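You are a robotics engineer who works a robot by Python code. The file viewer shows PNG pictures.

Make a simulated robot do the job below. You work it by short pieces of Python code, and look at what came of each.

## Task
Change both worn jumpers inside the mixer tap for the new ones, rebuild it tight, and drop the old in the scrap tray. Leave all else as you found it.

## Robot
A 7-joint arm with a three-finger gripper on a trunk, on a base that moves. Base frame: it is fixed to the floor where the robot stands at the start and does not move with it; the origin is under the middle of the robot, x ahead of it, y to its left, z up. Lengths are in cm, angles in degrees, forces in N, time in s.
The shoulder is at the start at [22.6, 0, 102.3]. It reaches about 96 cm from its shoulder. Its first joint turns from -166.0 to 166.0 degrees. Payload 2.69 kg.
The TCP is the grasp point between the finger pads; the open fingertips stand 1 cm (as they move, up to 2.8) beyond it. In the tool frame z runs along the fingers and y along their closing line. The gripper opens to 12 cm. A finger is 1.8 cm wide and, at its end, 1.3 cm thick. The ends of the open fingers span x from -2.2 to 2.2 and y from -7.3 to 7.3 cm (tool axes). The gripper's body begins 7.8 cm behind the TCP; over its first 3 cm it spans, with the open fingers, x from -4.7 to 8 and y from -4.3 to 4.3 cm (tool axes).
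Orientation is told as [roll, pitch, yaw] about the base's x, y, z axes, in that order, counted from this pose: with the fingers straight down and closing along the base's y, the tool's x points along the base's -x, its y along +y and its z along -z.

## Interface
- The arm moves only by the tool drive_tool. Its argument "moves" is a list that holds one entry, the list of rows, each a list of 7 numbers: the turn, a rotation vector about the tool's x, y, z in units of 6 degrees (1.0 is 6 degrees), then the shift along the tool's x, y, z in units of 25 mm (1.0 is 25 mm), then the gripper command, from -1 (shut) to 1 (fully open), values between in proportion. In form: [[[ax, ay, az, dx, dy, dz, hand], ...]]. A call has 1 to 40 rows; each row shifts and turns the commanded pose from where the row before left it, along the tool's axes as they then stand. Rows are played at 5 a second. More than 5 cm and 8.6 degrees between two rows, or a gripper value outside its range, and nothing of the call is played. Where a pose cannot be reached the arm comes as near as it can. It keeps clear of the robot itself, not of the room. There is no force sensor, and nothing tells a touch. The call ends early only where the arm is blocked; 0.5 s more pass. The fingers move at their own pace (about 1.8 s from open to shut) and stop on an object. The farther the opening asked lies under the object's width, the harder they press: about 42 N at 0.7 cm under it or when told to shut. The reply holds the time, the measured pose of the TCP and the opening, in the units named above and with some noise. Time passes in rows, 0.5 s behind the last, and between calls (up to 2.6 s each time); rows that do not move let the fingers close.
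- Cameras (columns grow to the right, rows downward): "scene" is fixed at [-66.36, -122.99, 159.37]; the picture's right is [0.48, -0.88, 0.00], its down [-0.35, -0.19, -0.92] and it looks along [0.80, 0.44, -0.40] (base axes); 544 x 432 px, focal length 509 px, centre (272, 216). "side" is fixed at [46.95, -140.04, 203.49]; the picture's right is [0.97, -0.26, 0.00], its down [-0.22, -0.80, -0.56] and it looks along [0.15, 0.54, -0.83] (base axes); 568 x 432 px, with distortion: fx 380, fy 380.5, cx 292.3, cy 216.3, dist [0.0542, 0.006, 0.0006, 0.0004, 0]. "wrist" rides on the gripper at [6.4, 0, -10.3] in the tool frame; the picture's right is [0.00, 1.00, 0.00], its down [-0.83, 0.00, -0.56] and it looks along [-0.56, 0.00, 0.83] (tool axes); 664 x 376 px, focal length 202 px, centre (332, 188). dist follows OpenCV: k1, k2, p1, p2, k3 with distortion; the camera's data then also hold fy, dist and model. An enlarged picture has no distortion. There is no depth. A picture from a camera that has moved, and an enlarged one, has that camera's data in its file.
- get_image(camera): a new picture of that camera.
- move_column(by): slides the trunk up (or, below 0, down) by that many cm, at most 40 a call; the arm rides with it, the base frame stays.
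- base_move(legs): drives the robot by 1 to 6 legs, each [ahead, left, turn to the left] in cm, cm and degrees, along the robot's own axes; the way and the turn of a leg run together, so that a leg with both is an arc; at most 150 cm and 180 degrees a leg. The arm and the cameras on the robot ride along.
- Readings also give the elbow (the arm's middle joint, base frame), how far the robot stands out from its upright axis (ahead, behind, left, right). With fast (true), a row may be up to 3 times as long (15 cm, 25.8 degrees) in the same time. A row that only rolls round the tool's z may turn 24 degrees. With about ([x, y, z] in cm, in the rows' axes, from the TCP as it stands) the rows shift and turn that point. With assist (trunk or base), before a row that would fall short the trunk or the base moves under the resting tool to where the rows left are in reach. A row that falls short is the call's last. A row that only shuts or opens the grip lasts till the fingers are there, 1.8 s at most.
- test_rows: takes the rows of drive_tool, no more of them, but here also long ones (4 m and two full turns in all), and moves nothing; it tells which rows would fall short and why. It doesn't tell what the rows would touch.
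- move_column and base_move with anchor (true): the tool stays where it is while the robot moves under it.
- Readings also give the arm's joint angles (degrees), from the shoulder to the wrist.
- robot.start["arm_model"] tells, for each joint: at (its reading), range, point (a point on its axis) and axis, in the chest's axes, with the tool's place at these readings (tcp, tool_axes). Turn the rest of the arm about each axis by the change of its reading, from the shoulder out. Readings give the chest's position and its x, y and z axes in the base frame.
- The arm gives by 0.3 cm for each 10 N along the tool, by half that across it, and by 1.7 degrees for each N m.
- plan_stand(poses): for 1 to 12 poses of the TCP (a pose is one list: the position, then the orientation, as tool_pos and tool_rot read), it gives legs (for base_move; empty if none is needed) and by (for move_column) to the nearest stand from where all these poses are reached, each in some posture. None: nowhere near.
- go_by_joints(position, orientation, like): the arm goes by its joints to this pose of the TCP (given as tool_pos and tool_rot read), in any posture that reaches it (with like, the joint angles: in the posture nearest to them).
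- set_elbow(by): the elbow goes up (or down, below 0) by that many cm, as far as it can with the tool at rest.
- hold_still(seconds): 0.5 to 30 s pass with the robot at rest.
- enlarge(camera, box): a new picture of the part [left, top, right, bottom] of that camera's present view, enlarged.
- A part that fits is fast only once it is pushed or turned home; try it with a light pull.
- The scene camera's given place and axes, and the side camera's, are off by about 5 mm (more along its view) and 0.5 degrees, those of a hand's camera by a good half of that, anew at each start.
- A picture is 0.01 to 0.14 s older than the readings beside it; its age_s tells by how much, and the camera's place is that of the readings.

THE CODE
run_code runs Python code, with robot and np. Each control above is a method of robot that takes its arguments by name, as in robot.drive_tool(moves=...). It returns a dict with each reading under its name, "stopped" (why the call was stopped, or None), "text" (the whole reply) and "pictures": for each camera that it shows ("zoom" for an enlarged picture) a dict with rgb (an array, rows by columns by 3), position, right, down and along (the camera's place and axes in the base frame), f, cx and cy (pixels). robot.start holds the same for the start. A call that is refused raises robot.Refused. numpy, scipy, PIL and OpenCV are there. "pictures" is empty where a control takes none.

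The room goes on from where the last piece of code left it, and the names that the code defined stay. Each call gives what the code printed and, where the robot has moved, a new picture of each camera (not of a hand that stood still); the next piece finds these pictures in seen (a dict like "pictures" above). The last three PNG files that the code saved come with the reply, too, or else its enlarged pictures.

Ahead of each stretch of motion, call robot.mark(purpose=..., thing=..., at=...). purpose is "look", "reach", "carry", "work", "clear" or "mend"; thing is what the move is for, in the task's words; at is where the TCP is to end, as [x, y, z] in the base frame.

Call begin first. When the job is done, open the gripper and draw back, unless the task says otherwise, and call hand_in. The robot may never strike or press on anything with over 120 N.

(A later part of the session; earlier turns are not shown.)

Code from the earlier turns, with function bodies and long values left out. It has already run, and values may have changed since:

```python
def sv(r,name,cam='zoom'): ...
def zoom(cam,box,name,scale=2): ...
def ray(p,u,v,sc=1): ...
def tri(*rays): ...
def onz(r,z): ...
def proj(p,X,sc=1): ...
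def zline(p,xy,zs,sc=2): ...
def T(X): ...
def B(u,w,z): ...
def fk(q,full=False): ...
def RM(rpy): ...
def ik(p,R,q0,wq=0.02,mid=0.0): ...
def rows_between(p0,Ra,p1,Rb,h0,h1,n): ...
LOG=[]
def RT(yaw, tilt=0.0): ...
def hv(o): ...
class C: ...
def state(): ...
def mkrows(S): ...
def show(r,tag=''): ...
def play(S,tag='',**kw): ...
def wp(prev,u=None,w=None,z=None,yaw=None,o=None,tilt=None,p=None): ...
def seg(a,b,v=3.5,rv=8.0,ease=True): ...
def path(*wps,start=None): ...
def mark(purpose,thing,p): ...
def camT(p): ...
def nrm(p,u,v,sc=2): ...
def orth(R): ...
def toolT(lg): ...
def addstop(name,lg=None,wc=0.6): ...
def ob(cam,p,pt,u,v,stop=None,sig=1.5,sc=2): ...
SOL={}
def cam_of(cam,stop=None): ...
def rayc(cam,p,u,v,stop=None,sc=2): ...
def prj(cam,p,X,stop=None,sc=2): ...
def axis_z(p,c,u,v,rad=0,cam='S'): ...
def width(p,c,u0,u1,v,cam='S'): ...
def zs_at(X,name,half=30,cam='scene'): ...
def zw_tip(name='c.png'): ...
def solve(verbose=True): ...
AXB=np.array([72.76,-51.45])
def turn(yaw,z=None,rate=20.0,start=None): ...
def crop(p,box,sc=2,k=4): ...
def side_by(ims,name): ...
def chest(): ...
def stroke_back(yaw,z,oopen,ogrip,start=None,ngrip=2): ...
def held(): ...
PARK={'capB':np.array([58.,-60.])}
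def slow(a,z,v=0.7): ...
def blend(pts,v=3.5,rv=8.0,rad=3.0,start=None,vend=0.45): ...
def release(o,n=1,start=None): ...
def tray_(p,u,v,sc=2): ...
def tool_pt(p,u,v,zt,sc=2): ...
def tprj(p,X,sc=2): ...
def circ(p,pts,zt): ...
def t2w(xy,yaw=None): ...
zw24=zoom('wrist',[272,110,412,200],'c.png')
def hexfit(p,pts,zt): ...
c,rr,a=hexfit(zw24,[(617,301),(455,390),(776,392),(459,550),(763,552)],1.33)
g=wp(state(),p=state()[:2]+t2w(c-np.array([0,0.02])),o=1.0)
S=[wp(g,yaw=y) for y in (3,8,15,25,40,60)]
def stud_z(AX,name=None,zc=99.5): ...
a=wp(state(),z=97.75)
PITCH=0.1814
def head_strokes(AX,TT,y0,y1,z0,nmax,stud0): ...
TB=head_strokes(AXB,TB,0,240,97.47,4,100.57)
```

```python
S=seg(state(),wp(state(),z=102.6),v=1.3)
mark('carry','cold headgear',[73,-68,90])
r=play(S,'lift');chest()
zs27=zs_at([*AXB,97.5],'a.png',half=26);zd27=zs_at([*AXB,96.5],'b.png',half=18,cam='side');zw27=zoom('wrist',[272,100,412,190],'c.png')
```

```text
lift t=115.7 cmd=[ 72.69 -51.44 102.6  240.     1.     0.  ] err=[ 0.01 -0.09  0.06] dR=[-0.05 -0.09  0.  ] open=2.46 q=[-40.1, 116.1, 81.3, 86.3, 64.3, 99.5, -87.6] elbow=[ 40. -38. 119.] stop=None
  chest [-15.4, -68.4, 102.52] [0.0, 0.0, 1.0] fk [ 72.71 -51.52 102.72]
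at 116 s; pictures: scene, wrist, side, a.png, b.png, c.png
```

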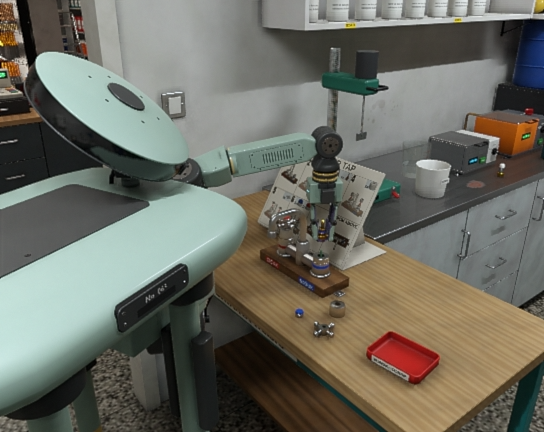

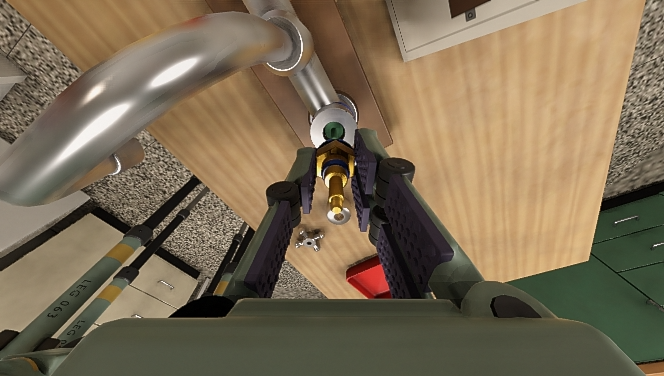

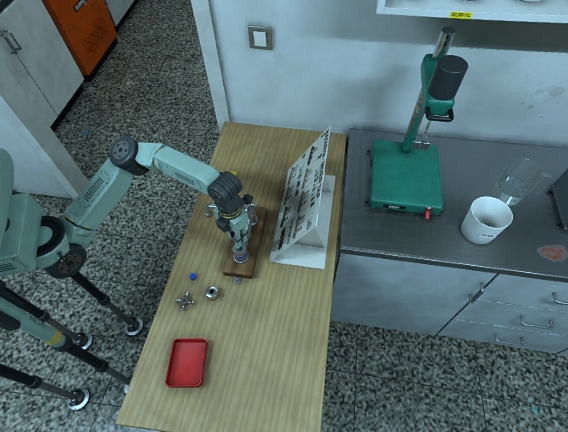

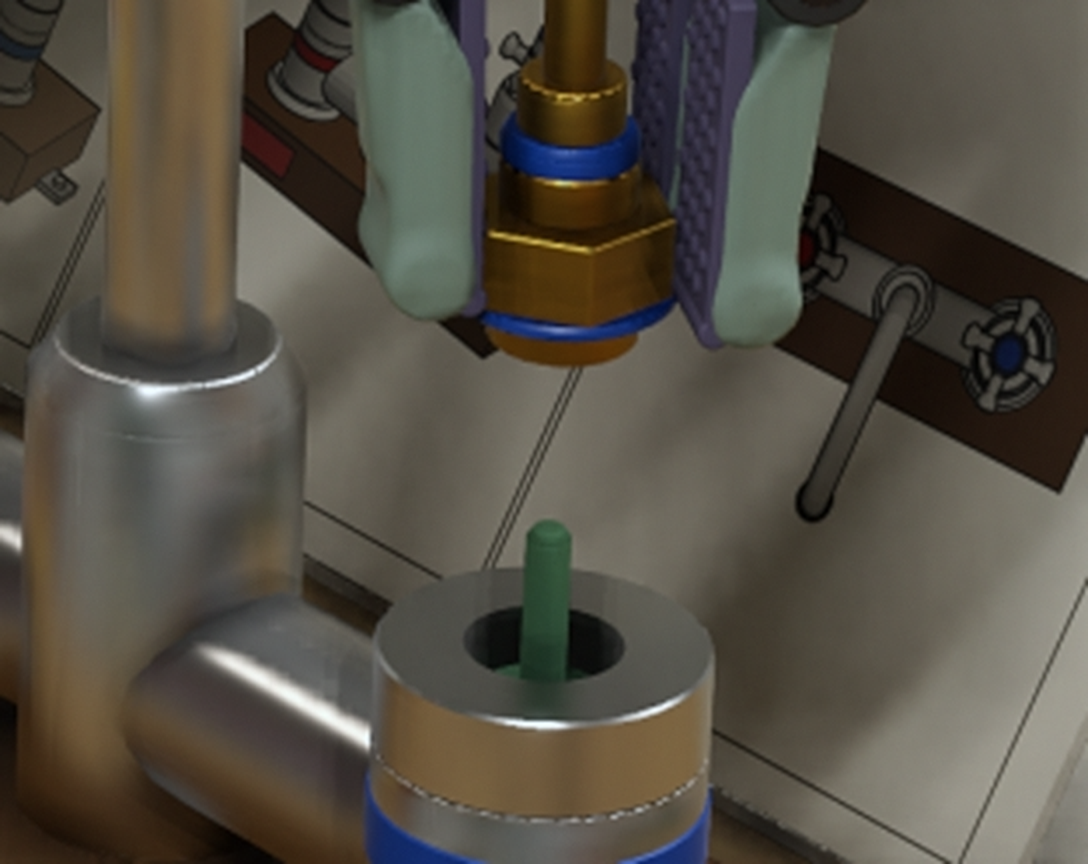

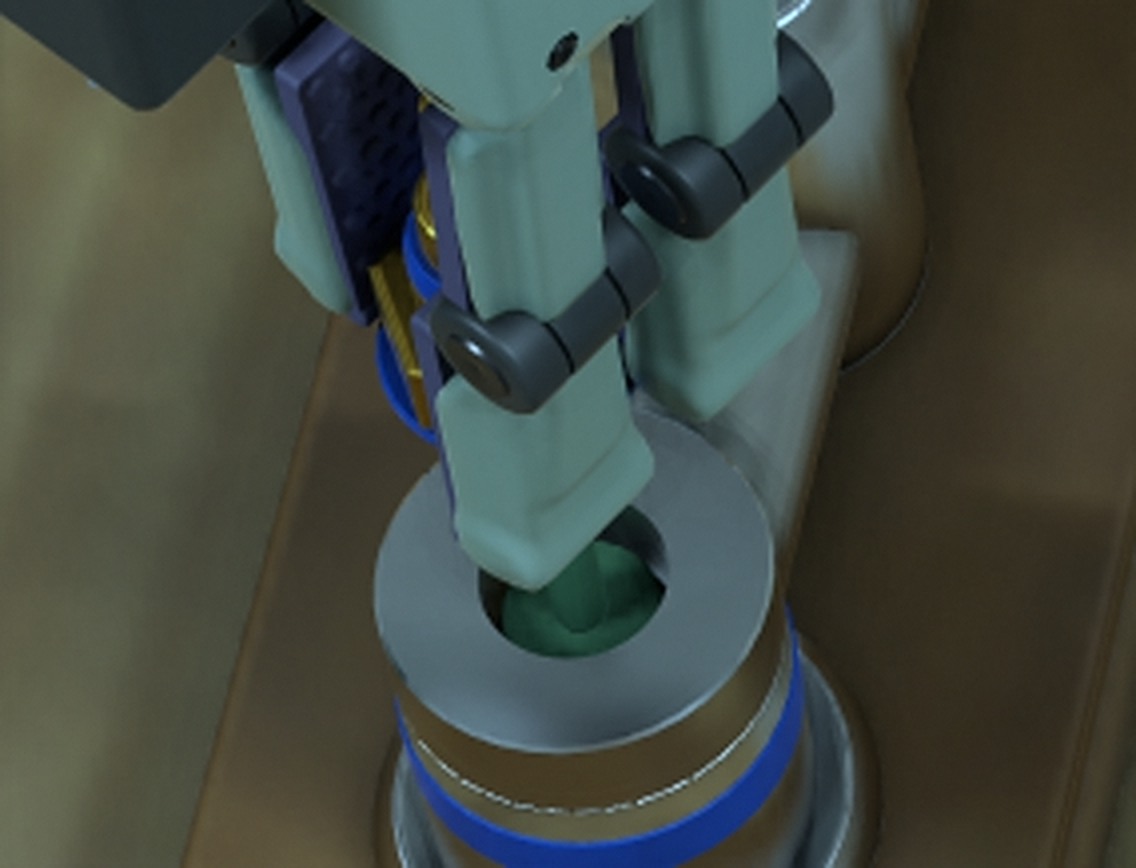

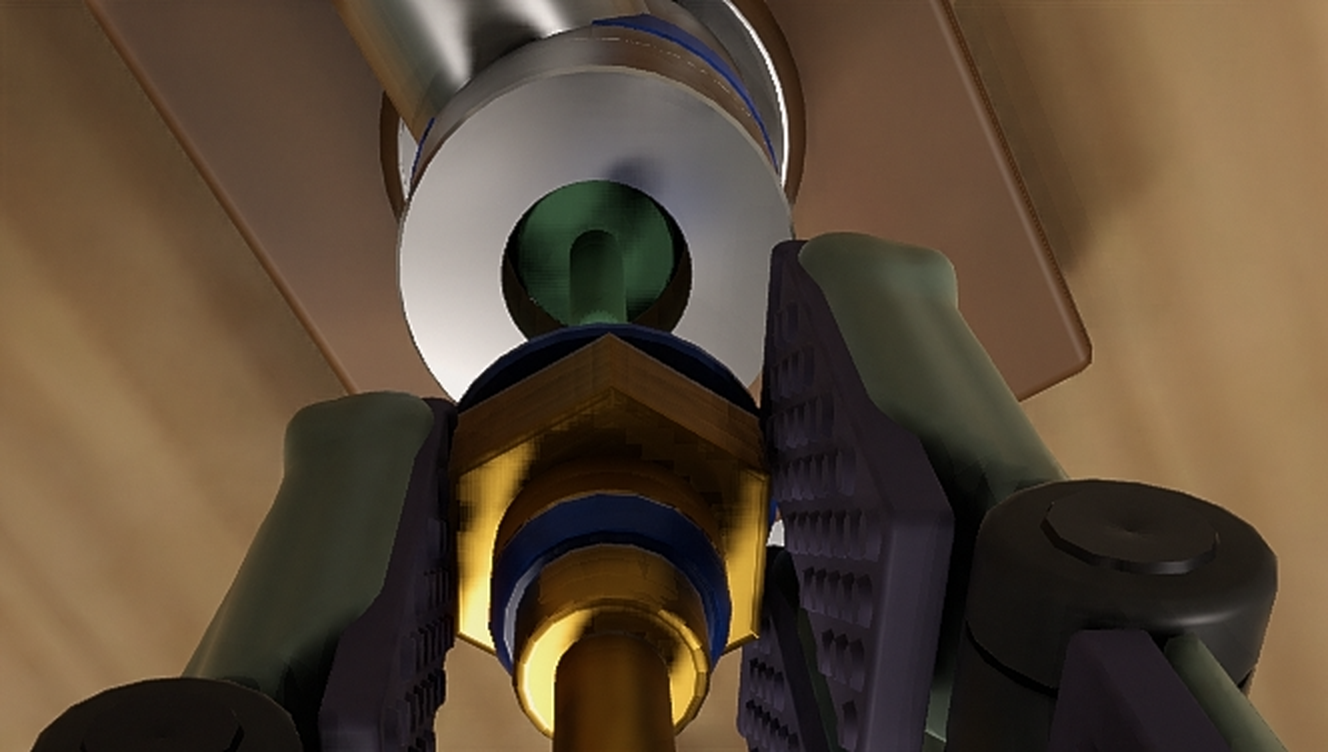

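```python
print('stem top',axis_z(zs27,AXB,549,529),width(zs27,AXB,524,570,570))
print('bore',axis_z(zs27,AXB,544,644),width(zs27,AXB,464,625,644),'body',width(zs27,AXB,376,714,650))
print('spigot bottom',axis_z(zs27,AXB,563,367,0.97),width(zs27,AXB,490,638,338),'hex top',axis_z(zs27,AXB,590,250,1.37))
c,rr=circ(zw27,[(597,180),(502,268),(692,272),(530,205),(665,208),(520,320),(672,322)],102.62-94.8);print(c,rr,t2w(c))
zb=axis_z(zs27,AXB,563,367,0.97)[0];dzH=102.62-zb;print(dzH)
PARK['headB']=P=np.array([73.5,-67.5])
S=blend([dict(p=[73,-59,102.3]),dict(p=[*P,95]),dict(z=86.47+dzH+1.1)],v=3.3,rad=3)
S+=slow(S[-1],86.47+dzH-0.08,0.4)
r=play(S,'park');chest()
zs28=zs_at([*P,89.5],'a.png');zd28=zs_at([*AXB,95.5],'b.png',half=18,cam='side');zs29=zs_at([*AXB,96],'c.png',half=22)
```

```text
stem top (np.float64(96.48490783116138), np.float64(-0.012089409267899219)) (np.float64(0.59), np.float64(-0.02))
bore (np.float64(94.82472425138893), np.float64(-0.015233787582611675)) (np.float64(2.06), np.float64(-0.01)) body (np.float64(4.32), np.float64(-0.0))
spigot bottom (np.float64(99.28224307690115), np.float64(0.08010656645275686)) (np.float64(1.87), np.float64(0.08)) hex top (np.float64(101.12618131978618), np.float64(0.357991012105493))
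[ 0.13 -0.05] 1.0185160654667011 [0.02 0.13]
3.3377569230988513
park t=118.2 cmd=[ 73.5  -67.5   89.73 240.     1.     0.  ] err=[0.14 0.14 0.12] dR=[-0.05 -0.09  0.  ] open=2.46 q=[-25.0, 107.5, 89.2, 98.1, 72.7, 88.4, -110.2] elbow=[ 48. -42. 113.] stop=None
  chest [-15.4, -68.35, 102.45] [0.0001, 0.0, 1.0] fk [ 73.57 -67.4   89.79]
at 118 s; pictures: scene, wrist, side, a.png, b.png, c.png
```

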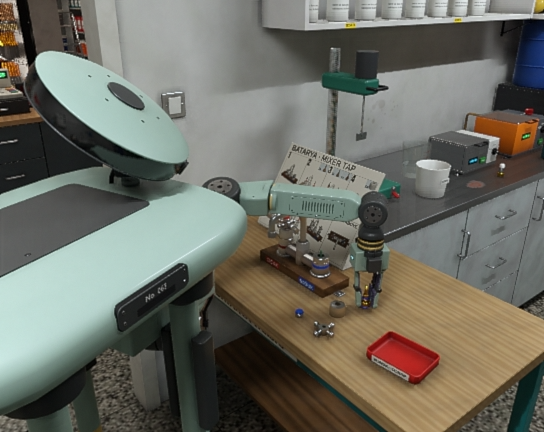

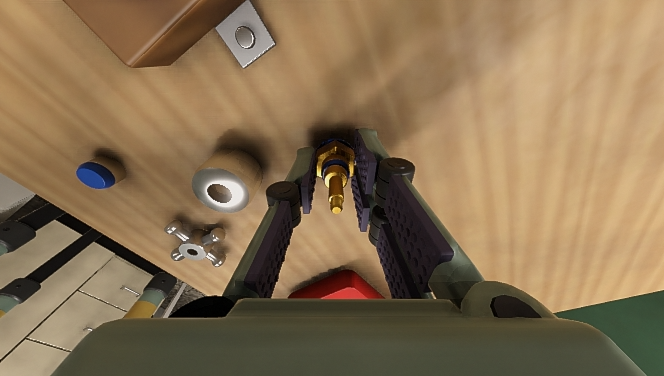

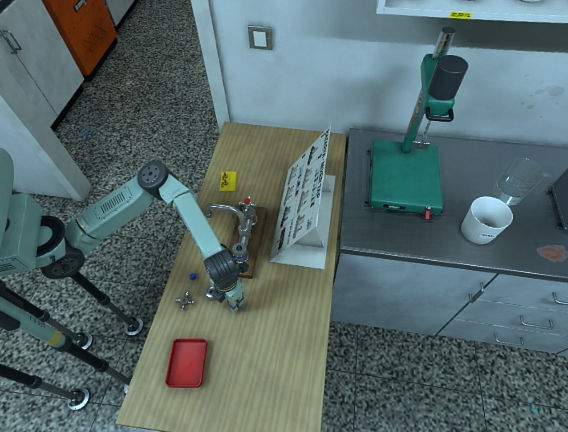

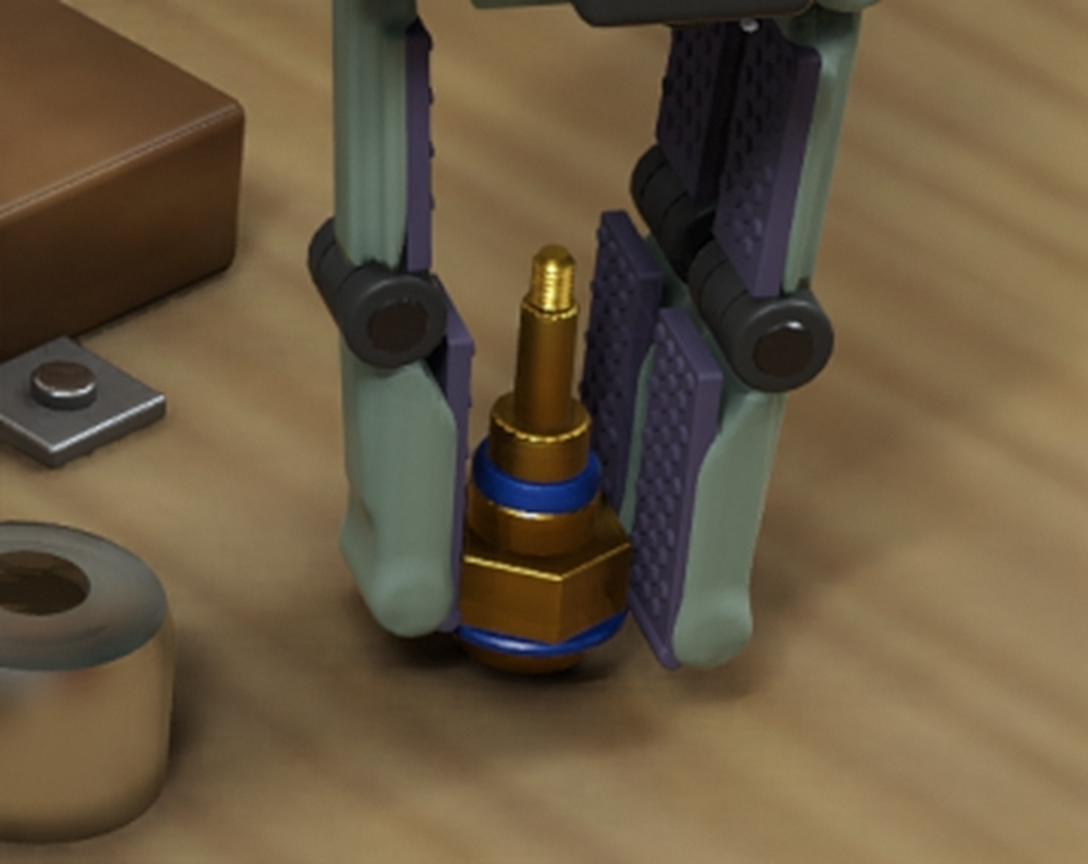

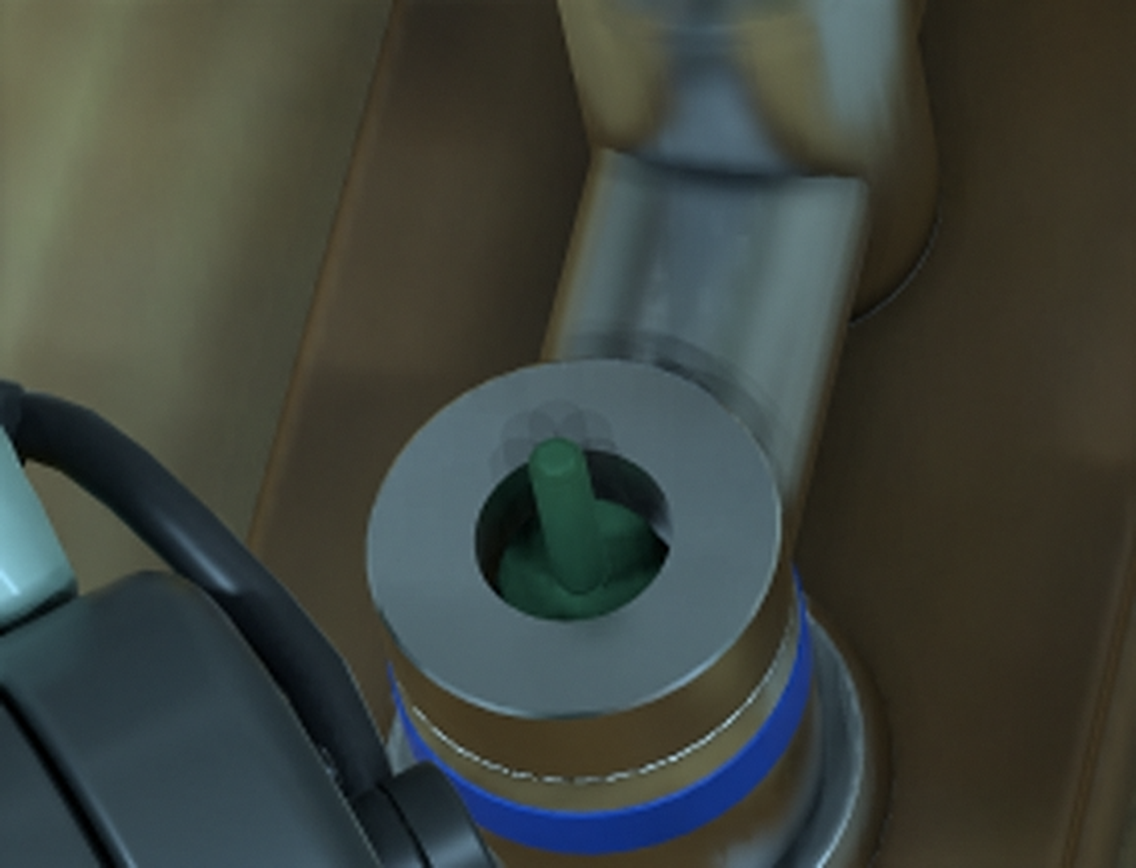

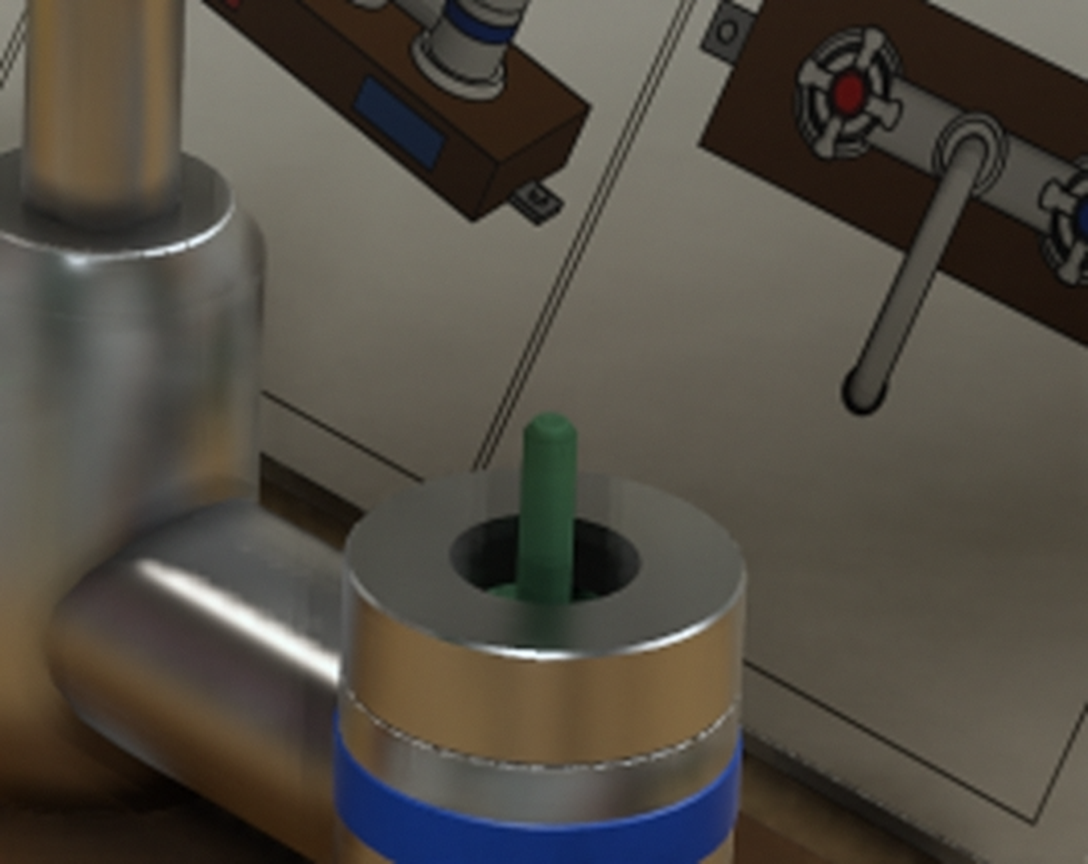

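```python
print('spigot',axis_z(zs28,P+np.array([0.1,0.1]),531,674,0.94))
print('stem',tri(rayc('S',zs29,550,423),rayc('D',zd28,556,459)),'bore',tri(rayc('S',zs29,545,561),rayc('D',zd28,573,534)))
mark('clear','cold headgear',wp(state(),z=97))
r=play(release(3.6),'open')
zs30=zs_at([*P,89.5],'a.png')
XO=0.65
def tcp_for(xy,yaw,xo=XO): return np.array(xy[:2])-t2w([xo,0],yaw)
YJ=215
Q=tcp_for(AXB-np.array([0.04,0]),YJ)
S=blend([dict(z=97.2),dict(p=[73,-60,101],yaw=226,o=1.8),dict(p=[*Q,101],yaw=YJ),dict(z=98.6)],rad=2.0,v=3.2)
S+=slow(S[-1],97.25,0.7)
mark('reach','worn jumper (cold)',S[-1])
r=play(S,'jump_pre');chest()
zs31=zs_at([*AXB,96],'b.png',half=22);zw31=zoom('wrist',[287,110,387,180],'c.png')
```

```text
spigot (np.float64(86.60248462486304), np.float64(0.05277464916933643))
stem (array([ 72.72, -51.48,  96.51]), [0.0, 0.0]) bore (array([ 72.71, -51.47,  94.84]), [0.03, 0.03])
open t=119.0 cmd=[ 73.5  -67.5   89.73 240.     3.6    0.  ] err=[0.15 0.13 0.12] dR=[-0.05 -0.09  0.  ] open=3.59 q=[-25.0, 107.5, 89.2, 98.1, 72.7, 88.4, -110.2] elbow=[ 48. -42. 114.] stop=None
jump_pre t=121.7 cmd=[ 72.19 -51.82  97.25 215.     1.8    0.  ] err=[0.18 0.04 0.07] dR=[0.  0.  0.3] open=1.81 q=[-41.0, 107.4, 79.1, 92.5, 71.9, 99.6, -67.3] elbow=[ 40. -36. 114.] stop=None
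  chest [-15.29, -68.35, 102.43] [-0.0001, 0.0, 1.0] fk [ 72.28 -51.66  97.4 ]
at 122 s; pictures: scene, wrist, side, a.png, b.png, c.png
```

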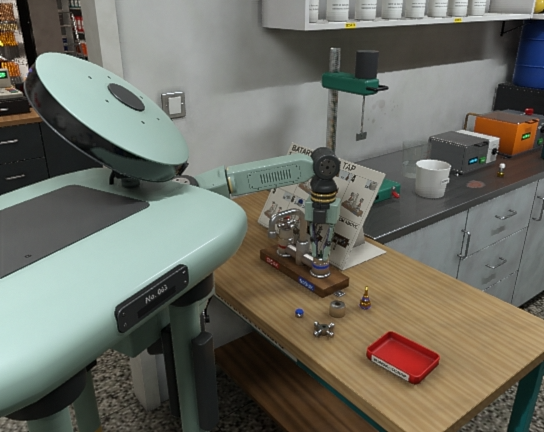

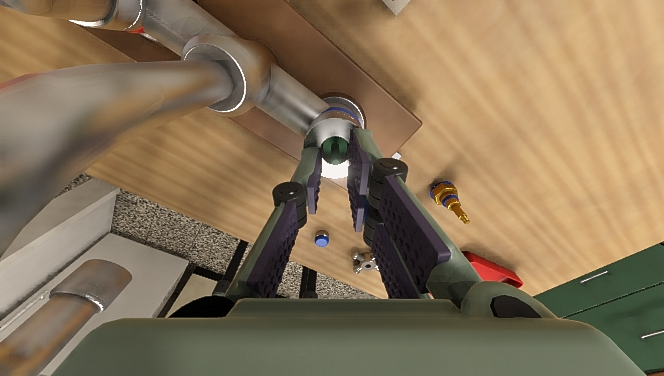

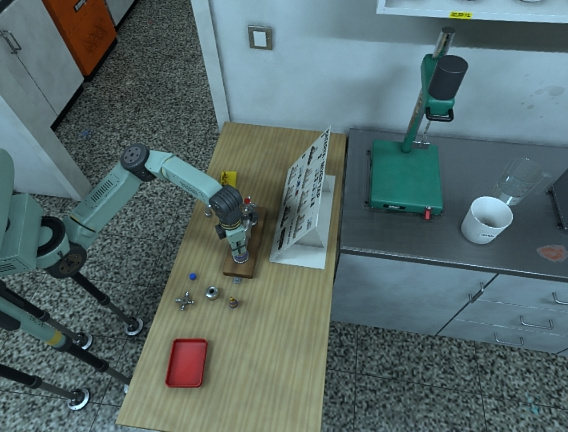

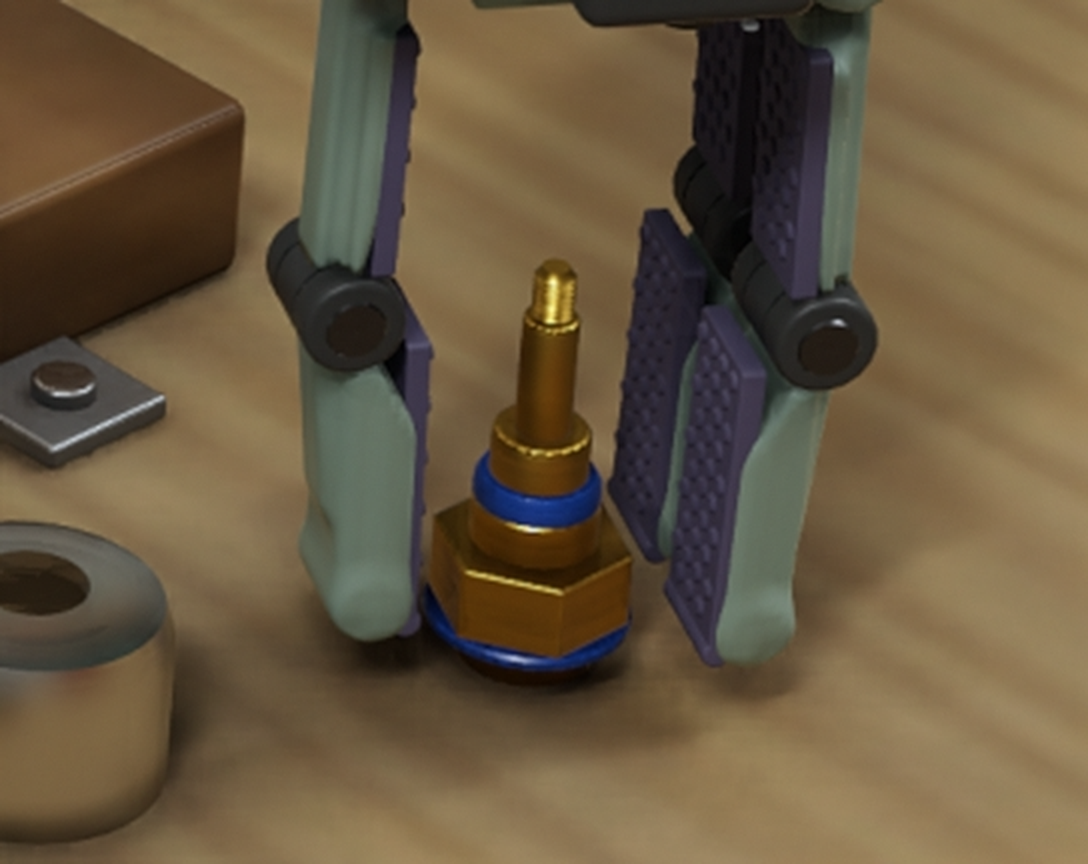

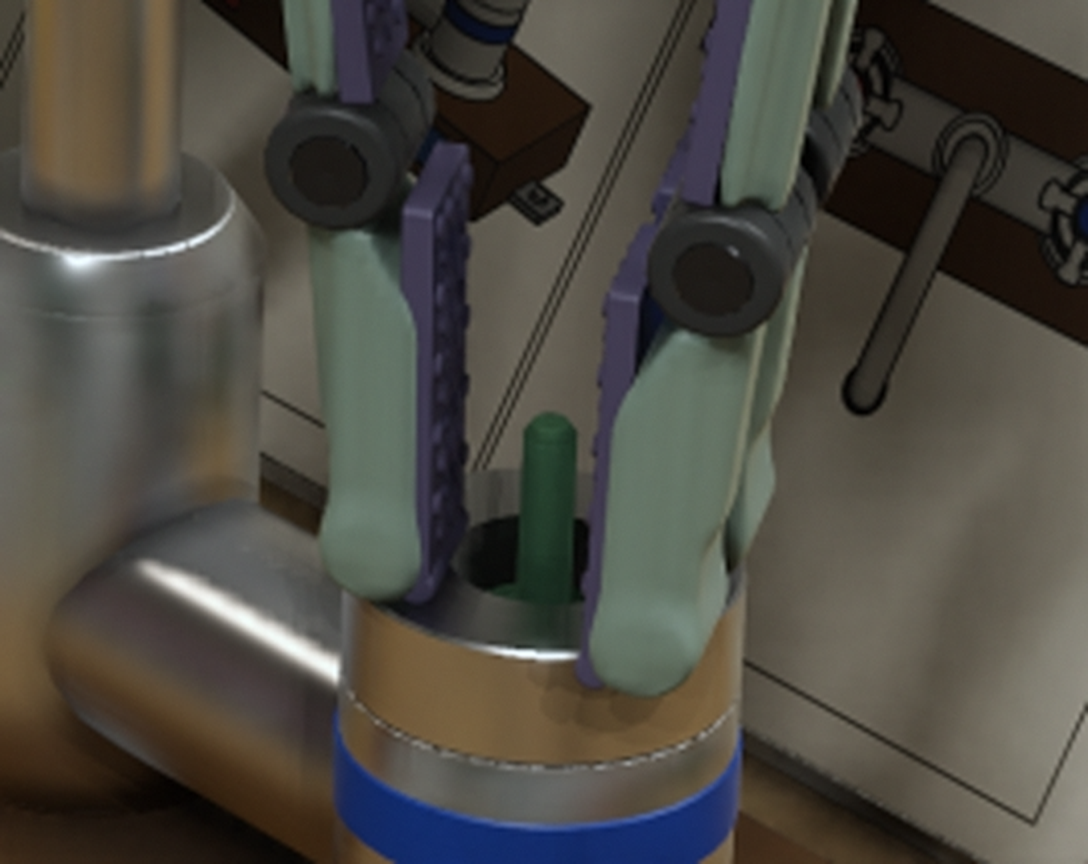

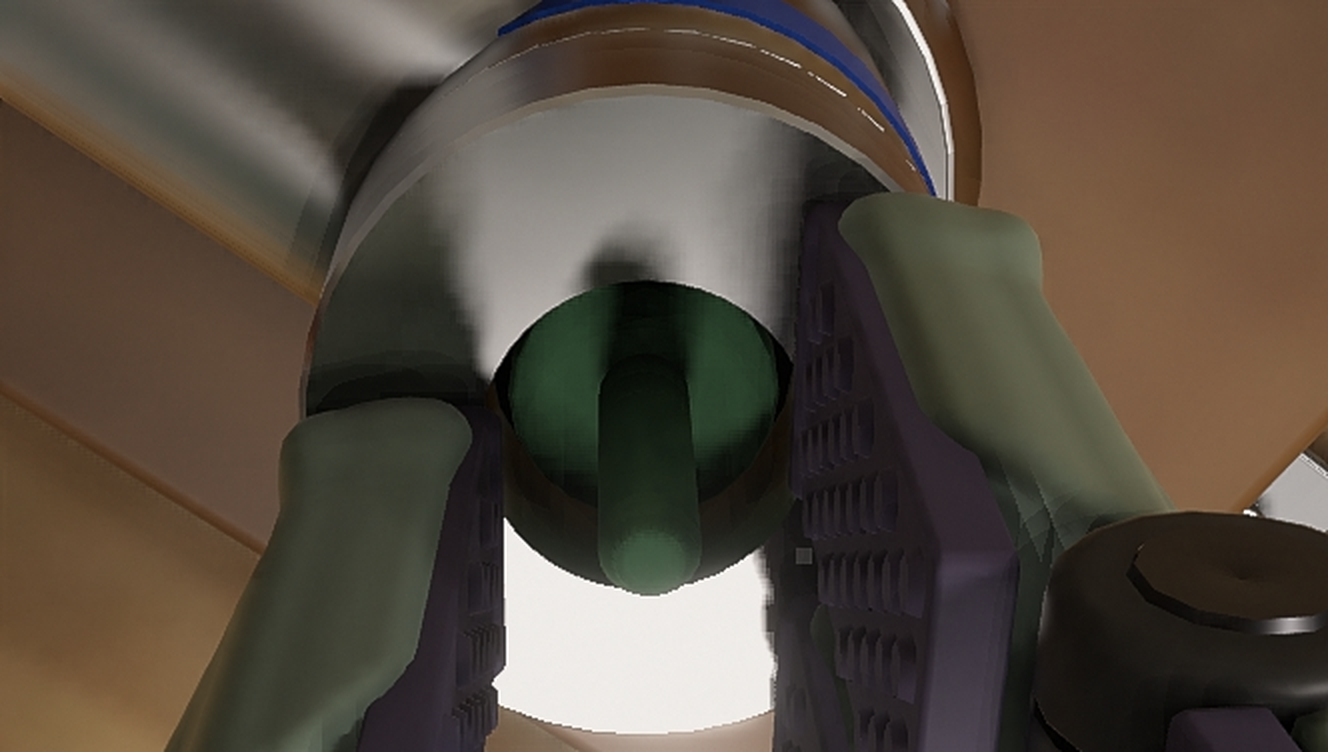

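```python
c,rr=circ(zw31,[(648,280),(520,340),(778,340),(505,520),(560,568),(740,566)],2.47);print(c,rr)
print(tool_pt(zw31,650,563,0.8))
print('tips',[tool_pt(zw31,u,v,2.17) for u,v in [(806,203),(790,490),(497,408)]])
print('head parked',axis_z(zs30,P+np.array([0.1,0.1]),531,686,0.94))
```

```text
[0.61 0.01] 1.0519126677455806
[ 0.59 -0.01  0.8 ]
tips [array([2.23, 0.9 , 2.17]), array([0.43, 0.9 , 2.17]), array([ 0.96, -0.93,  2.17])]
head parked (np.float64(86.40686560833159), np.float64(0.06666845021857336))
at 122 s; pictures: none, as the robot has not moved
```

```python
g=wp(state(),p=state()[:2]+t2w([-0.06,0]),o=0.0)
mark('work','worn jumper (cold)',wp(g,z=98))
r=play([wp(g,o=1.8),g,g,g],'grip');chest()
zw32=zoom('wrist',[287,110,387,180],'a.png')
r=play(slow(g,98.0,0.38),'pull');chest()
zs33=zs_at([*AXB,96],'b.png',half=22);zw33=zoom('wrist',[287,110,387,180],'c.png')
```

```text
grip t=123.4 cmd=[ 72.14 -51.86  97.25 215.     0.     0.  ] err=[0.2  0.08 0.04] dR=[ 0.06 -0.08  0.3 ] open=0.58 q=[-41.0, 107.4, 79.2, 92.6, 71.9, 99.5, -67.3] elbow=[ 40. -36. 114.] stop=None
  chest [-15.29, -68.35, 102.42] [0.0, 0.0, 1.0] fk [ 72.27 -51.7   97.3 ]
pull t=124.1 cmd=[ 72.14 -51.86  98.   215.     0.     0.  ] err=[0.26 0.14 0.11] dR=[ 0.06 -0.08  0.3 ] open=0.58 q=[-40.9, 107.9, 78.7, 92.0, 71.5, 100.0, -67.1] elbow=[ 41. -36. 114.] stop=None
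  chest [-15.29, -68.35, 102.43] [0.0, 0.0, 1.0] fk [ 72.31 -51.67  98.04]
at 124 s; pictures: scene, wrist, side, a.png, b.png, c.png
```

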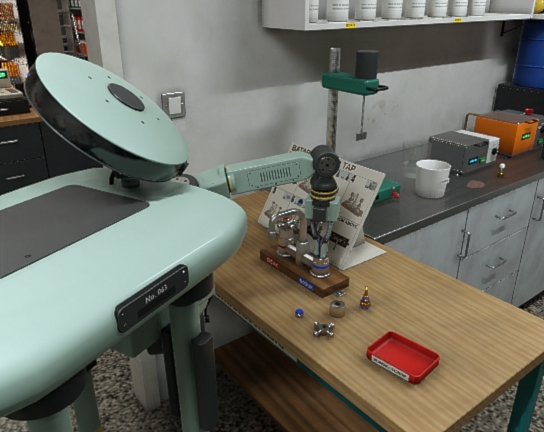

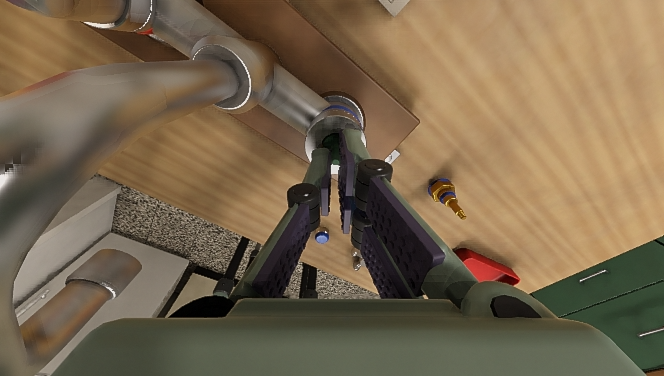

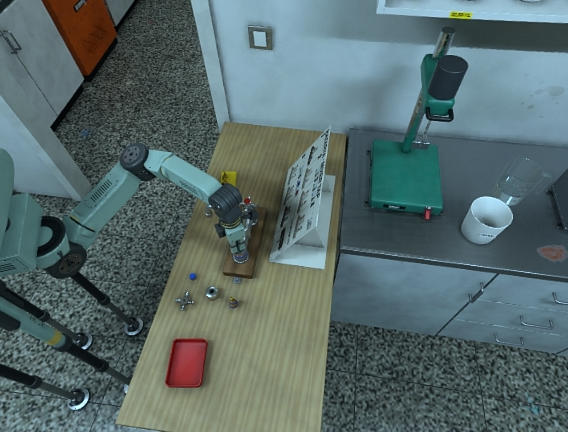

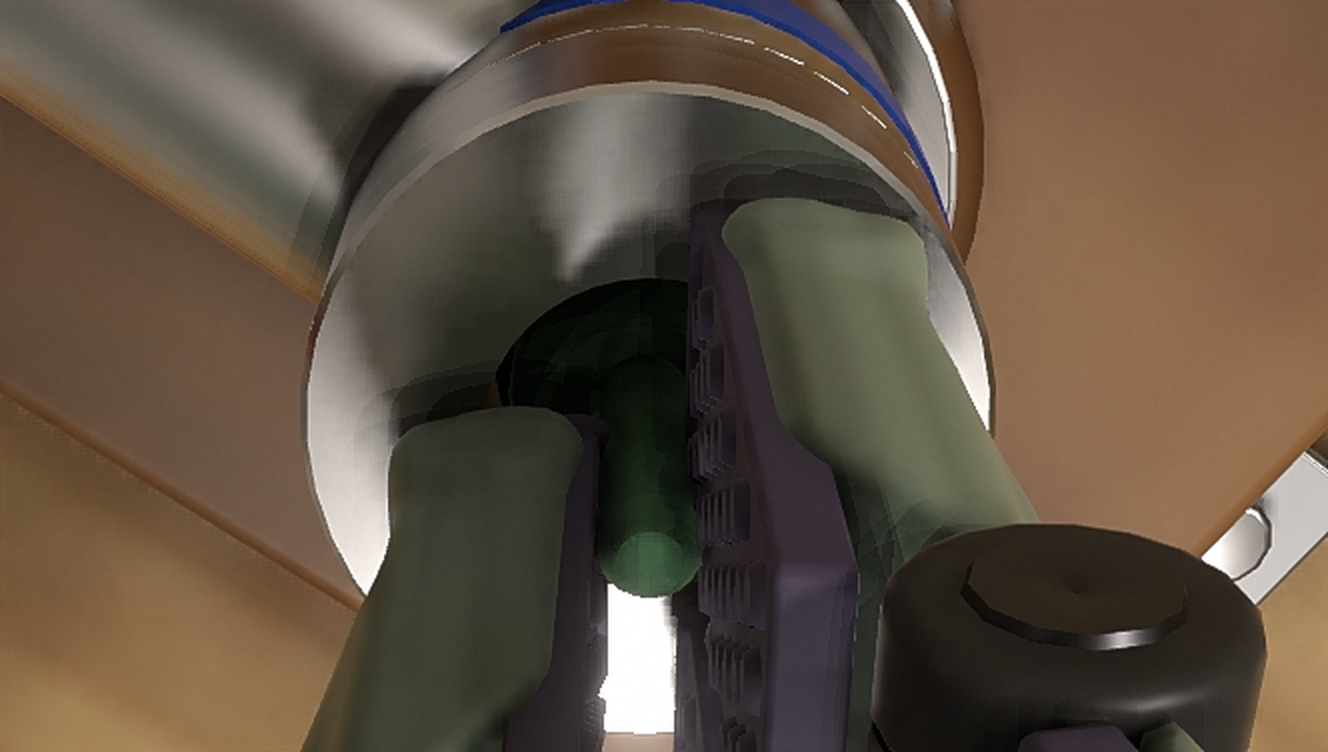

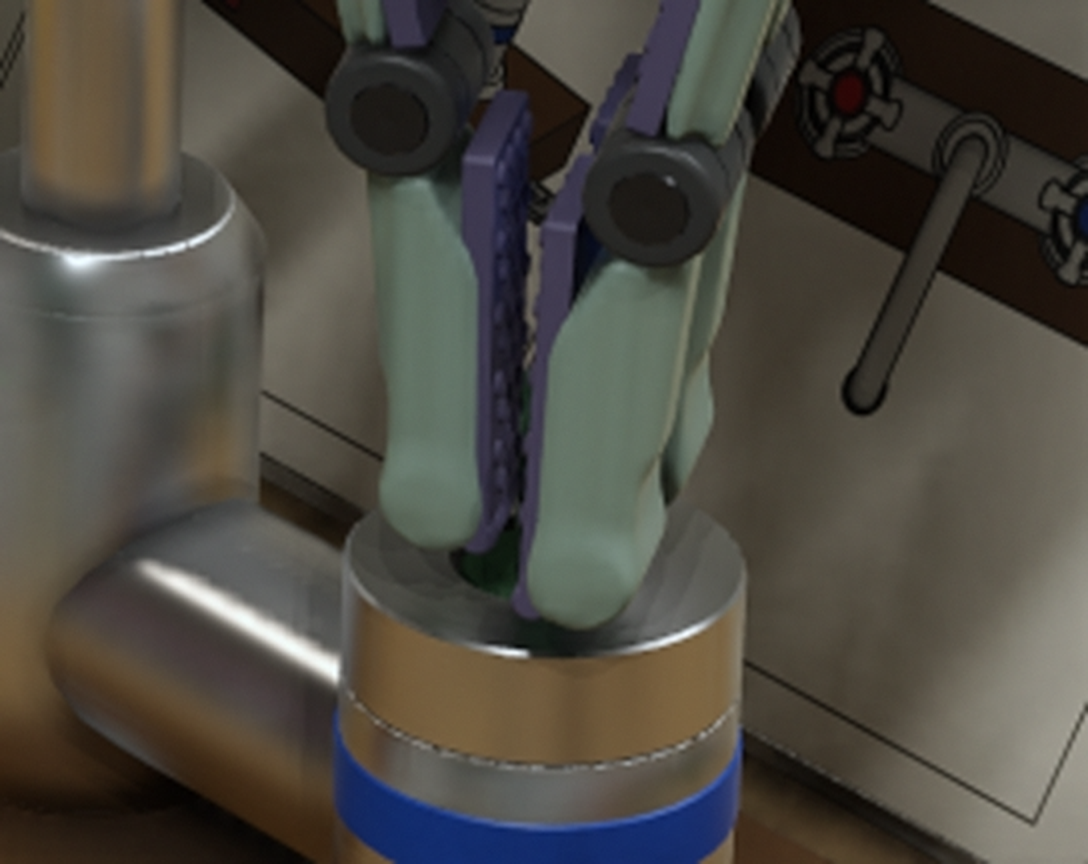

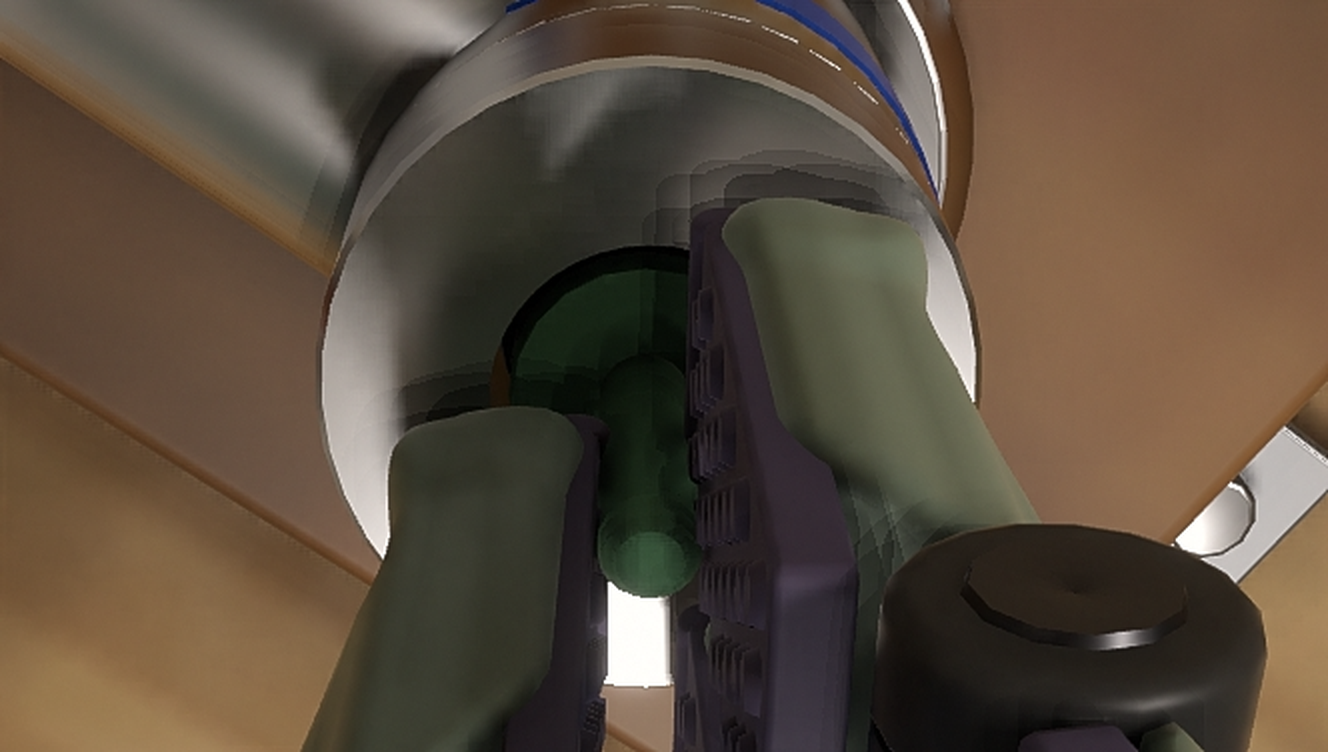

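```python
PARK['oldB']=P=np.array([55.5,-54.5])
Q=tcp_for(P,YJ)
S=blend([dict(z=101.2),dict(p=[60,-54,99.8]),dict(p=[*Q,95]),dict(z=91.3)],v=3.3,rad=1.6)
S+=slow(S[-1],90.2,0.4)
mark('carry','worn jumper (cold)',S[-1])
r=play(S,'park');chest()
zs34=zs_at([*P,88.5],'a.png',half=24);zd34=zs_at([*AXB,94.5],'b.png',half=16,cam='side')
```

```text
park t=127.0 cmd=[ 54.97 -54.87  90.2  215.     0.     0.  ] err=[0.21 0.01 0.13] dR=[0.  0.  0.3] open=0.58 q=[-62.2, 101.7, 75.0, 131.0, 71.4, 93.3, -83.5] elbow=[ 29. -30. 111.] stop=None
  chest [-15.29, -68.35, 102.45] [0.0, 0.0, 1.0] fk [ 55.26 -54.77  90.33]
at 127 s; pictures: scene, wrist, side, a.png, b.png
```

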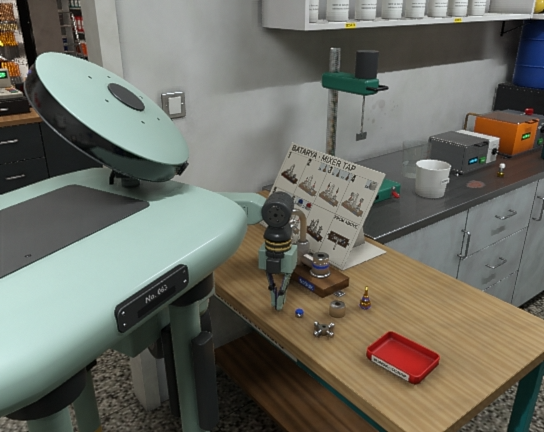

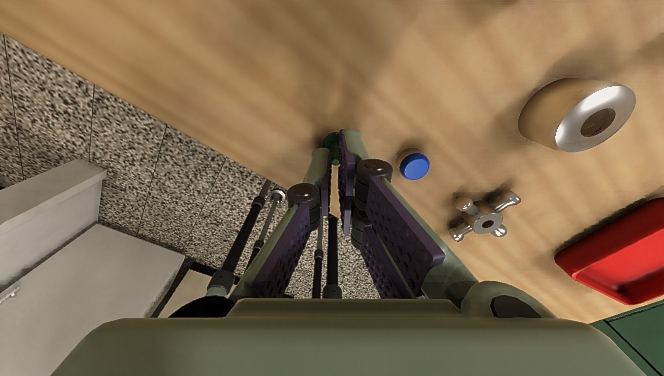

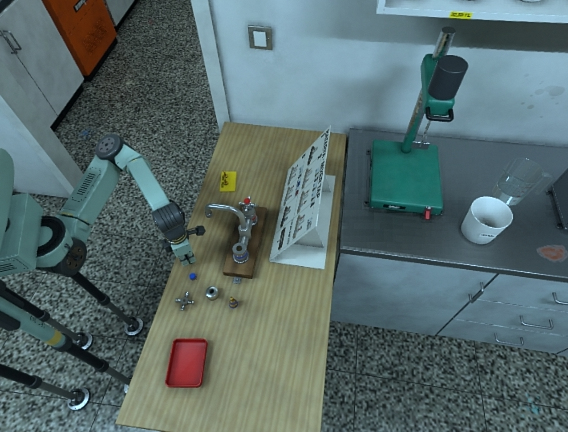

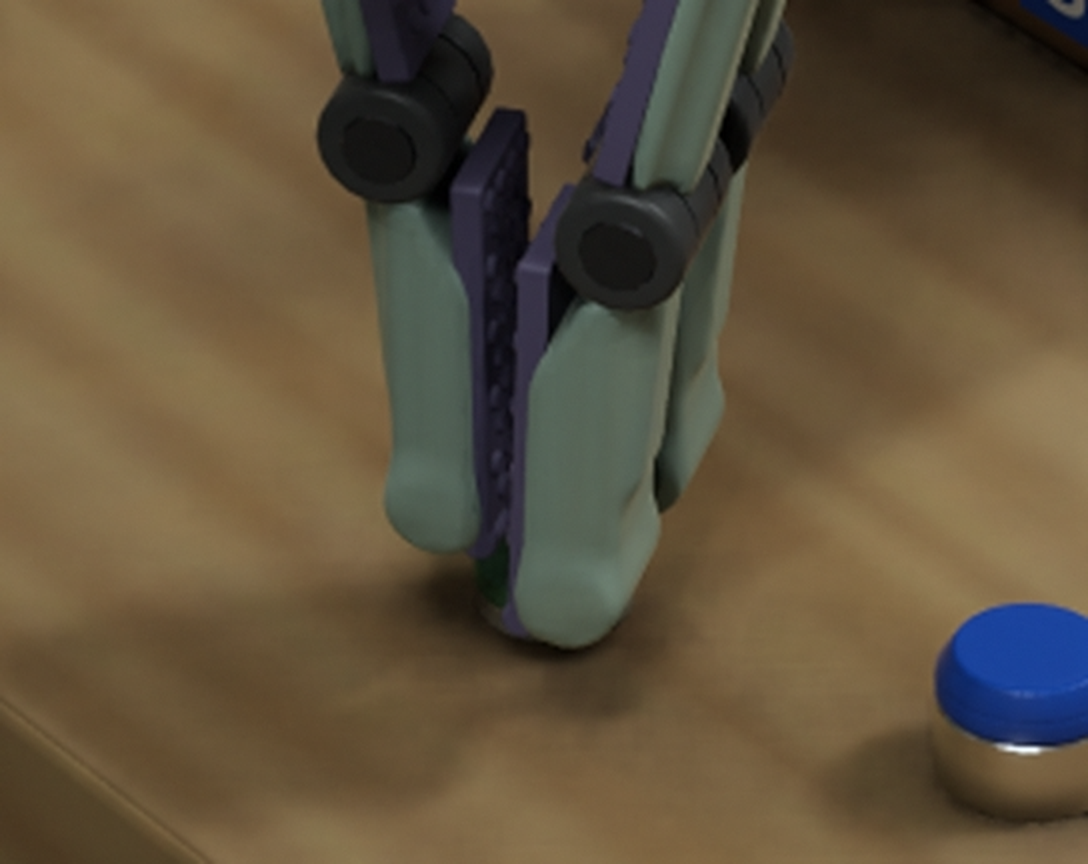

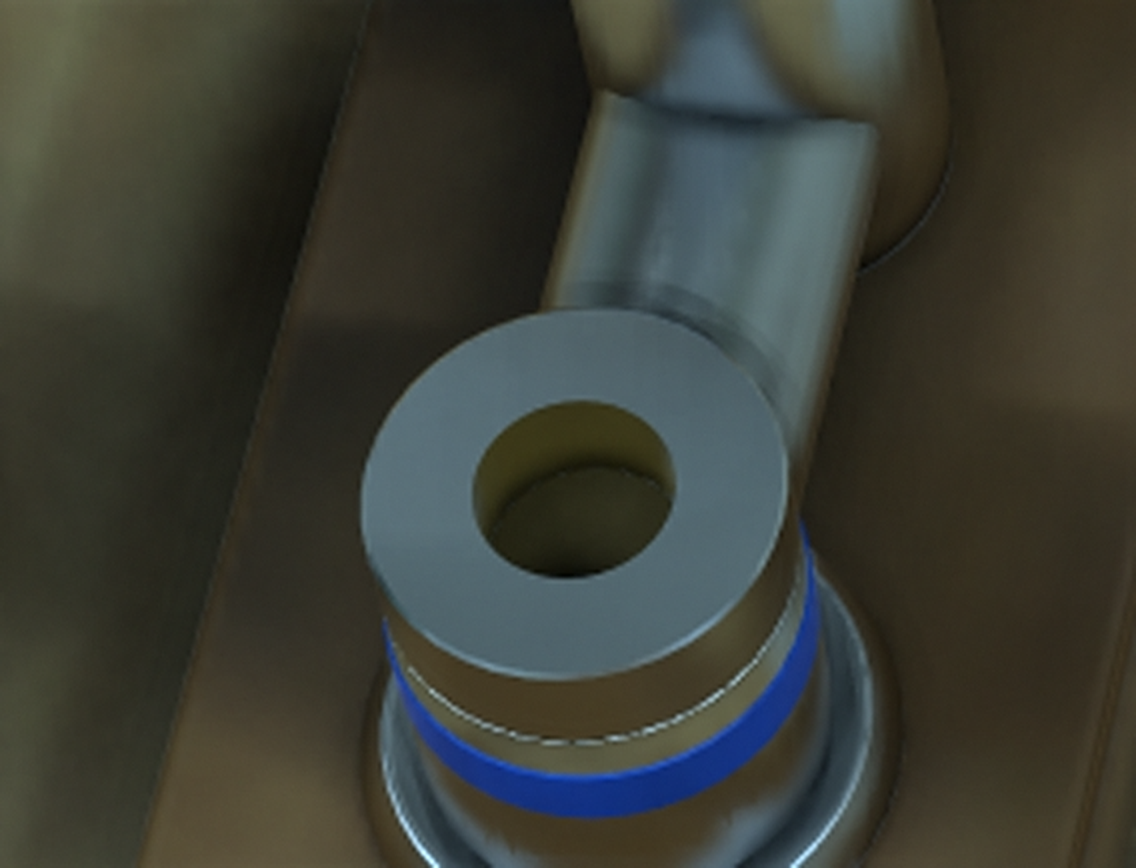

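```python
AXB=np.array([72.72,-51.47])
mark('clear','worn jumper (cold)',wp(state(),z=95))
r=play(release(2.0),'open')
J2=SOL['J2t'];J1=SOL['J1t'];print(J1,J2)
Q=tcp_for(J2,YJ)-np.array([0.04,0])
S=blend([dict(z=95),dict(p=[54.5,-54.5,100.5]),dict(p=[54.5,-37,100.5]),dict(p=[*Q,95.5]),dict(z=92.1)],v=3.8,rad=3)
S+=slow(S[-1],90.75,0.7)
mark('reach','new jumper',S[-1])
r=play(S,'new_pre');chest()
zs35=zs_at([*P,88],'a.png',half=20);zd35=zs_at([*J2[:2],89],'b.png',half=18,cam='side');zw35=zoom('wrist',[287,110,387,180],'c.png')
```

```text
open t=127.7 cmd=[ 54.97 -54.87  90.2  215.     2.     0.  ] err=[0.22 0.02 0.13] dR=[0.  0.  0.3] open=2.0 q=[-62.2, 101.7, 75.0, 131.0, 71.4, 93.3, -83.5] elbow=[ 29. -30. 111.] stop=None
[ 58.41 -15.88  89.97] [ 59.42 -19.44  89.95]
new_pre t=131.3 cmd=[ 58.84 -19.82  90.75 215.     2.     0.  ] err=[-0.03  0.01 -0.07] dR=[0.  0.  0.3] open=2.0 q=[-69.6, 101.4, 85.6, 80.9, 79.4, 96.0, -24.8] elbow=[ 24. -30. 110.] stop=None
  chest [-15.29, -68.36, 102.44] [0.0, 0.0, 1.0] fk [ 58.92 -19.68  90.73]
at 131 s; pictures: scene, wrist, side, a.png, b.png, c.png
```

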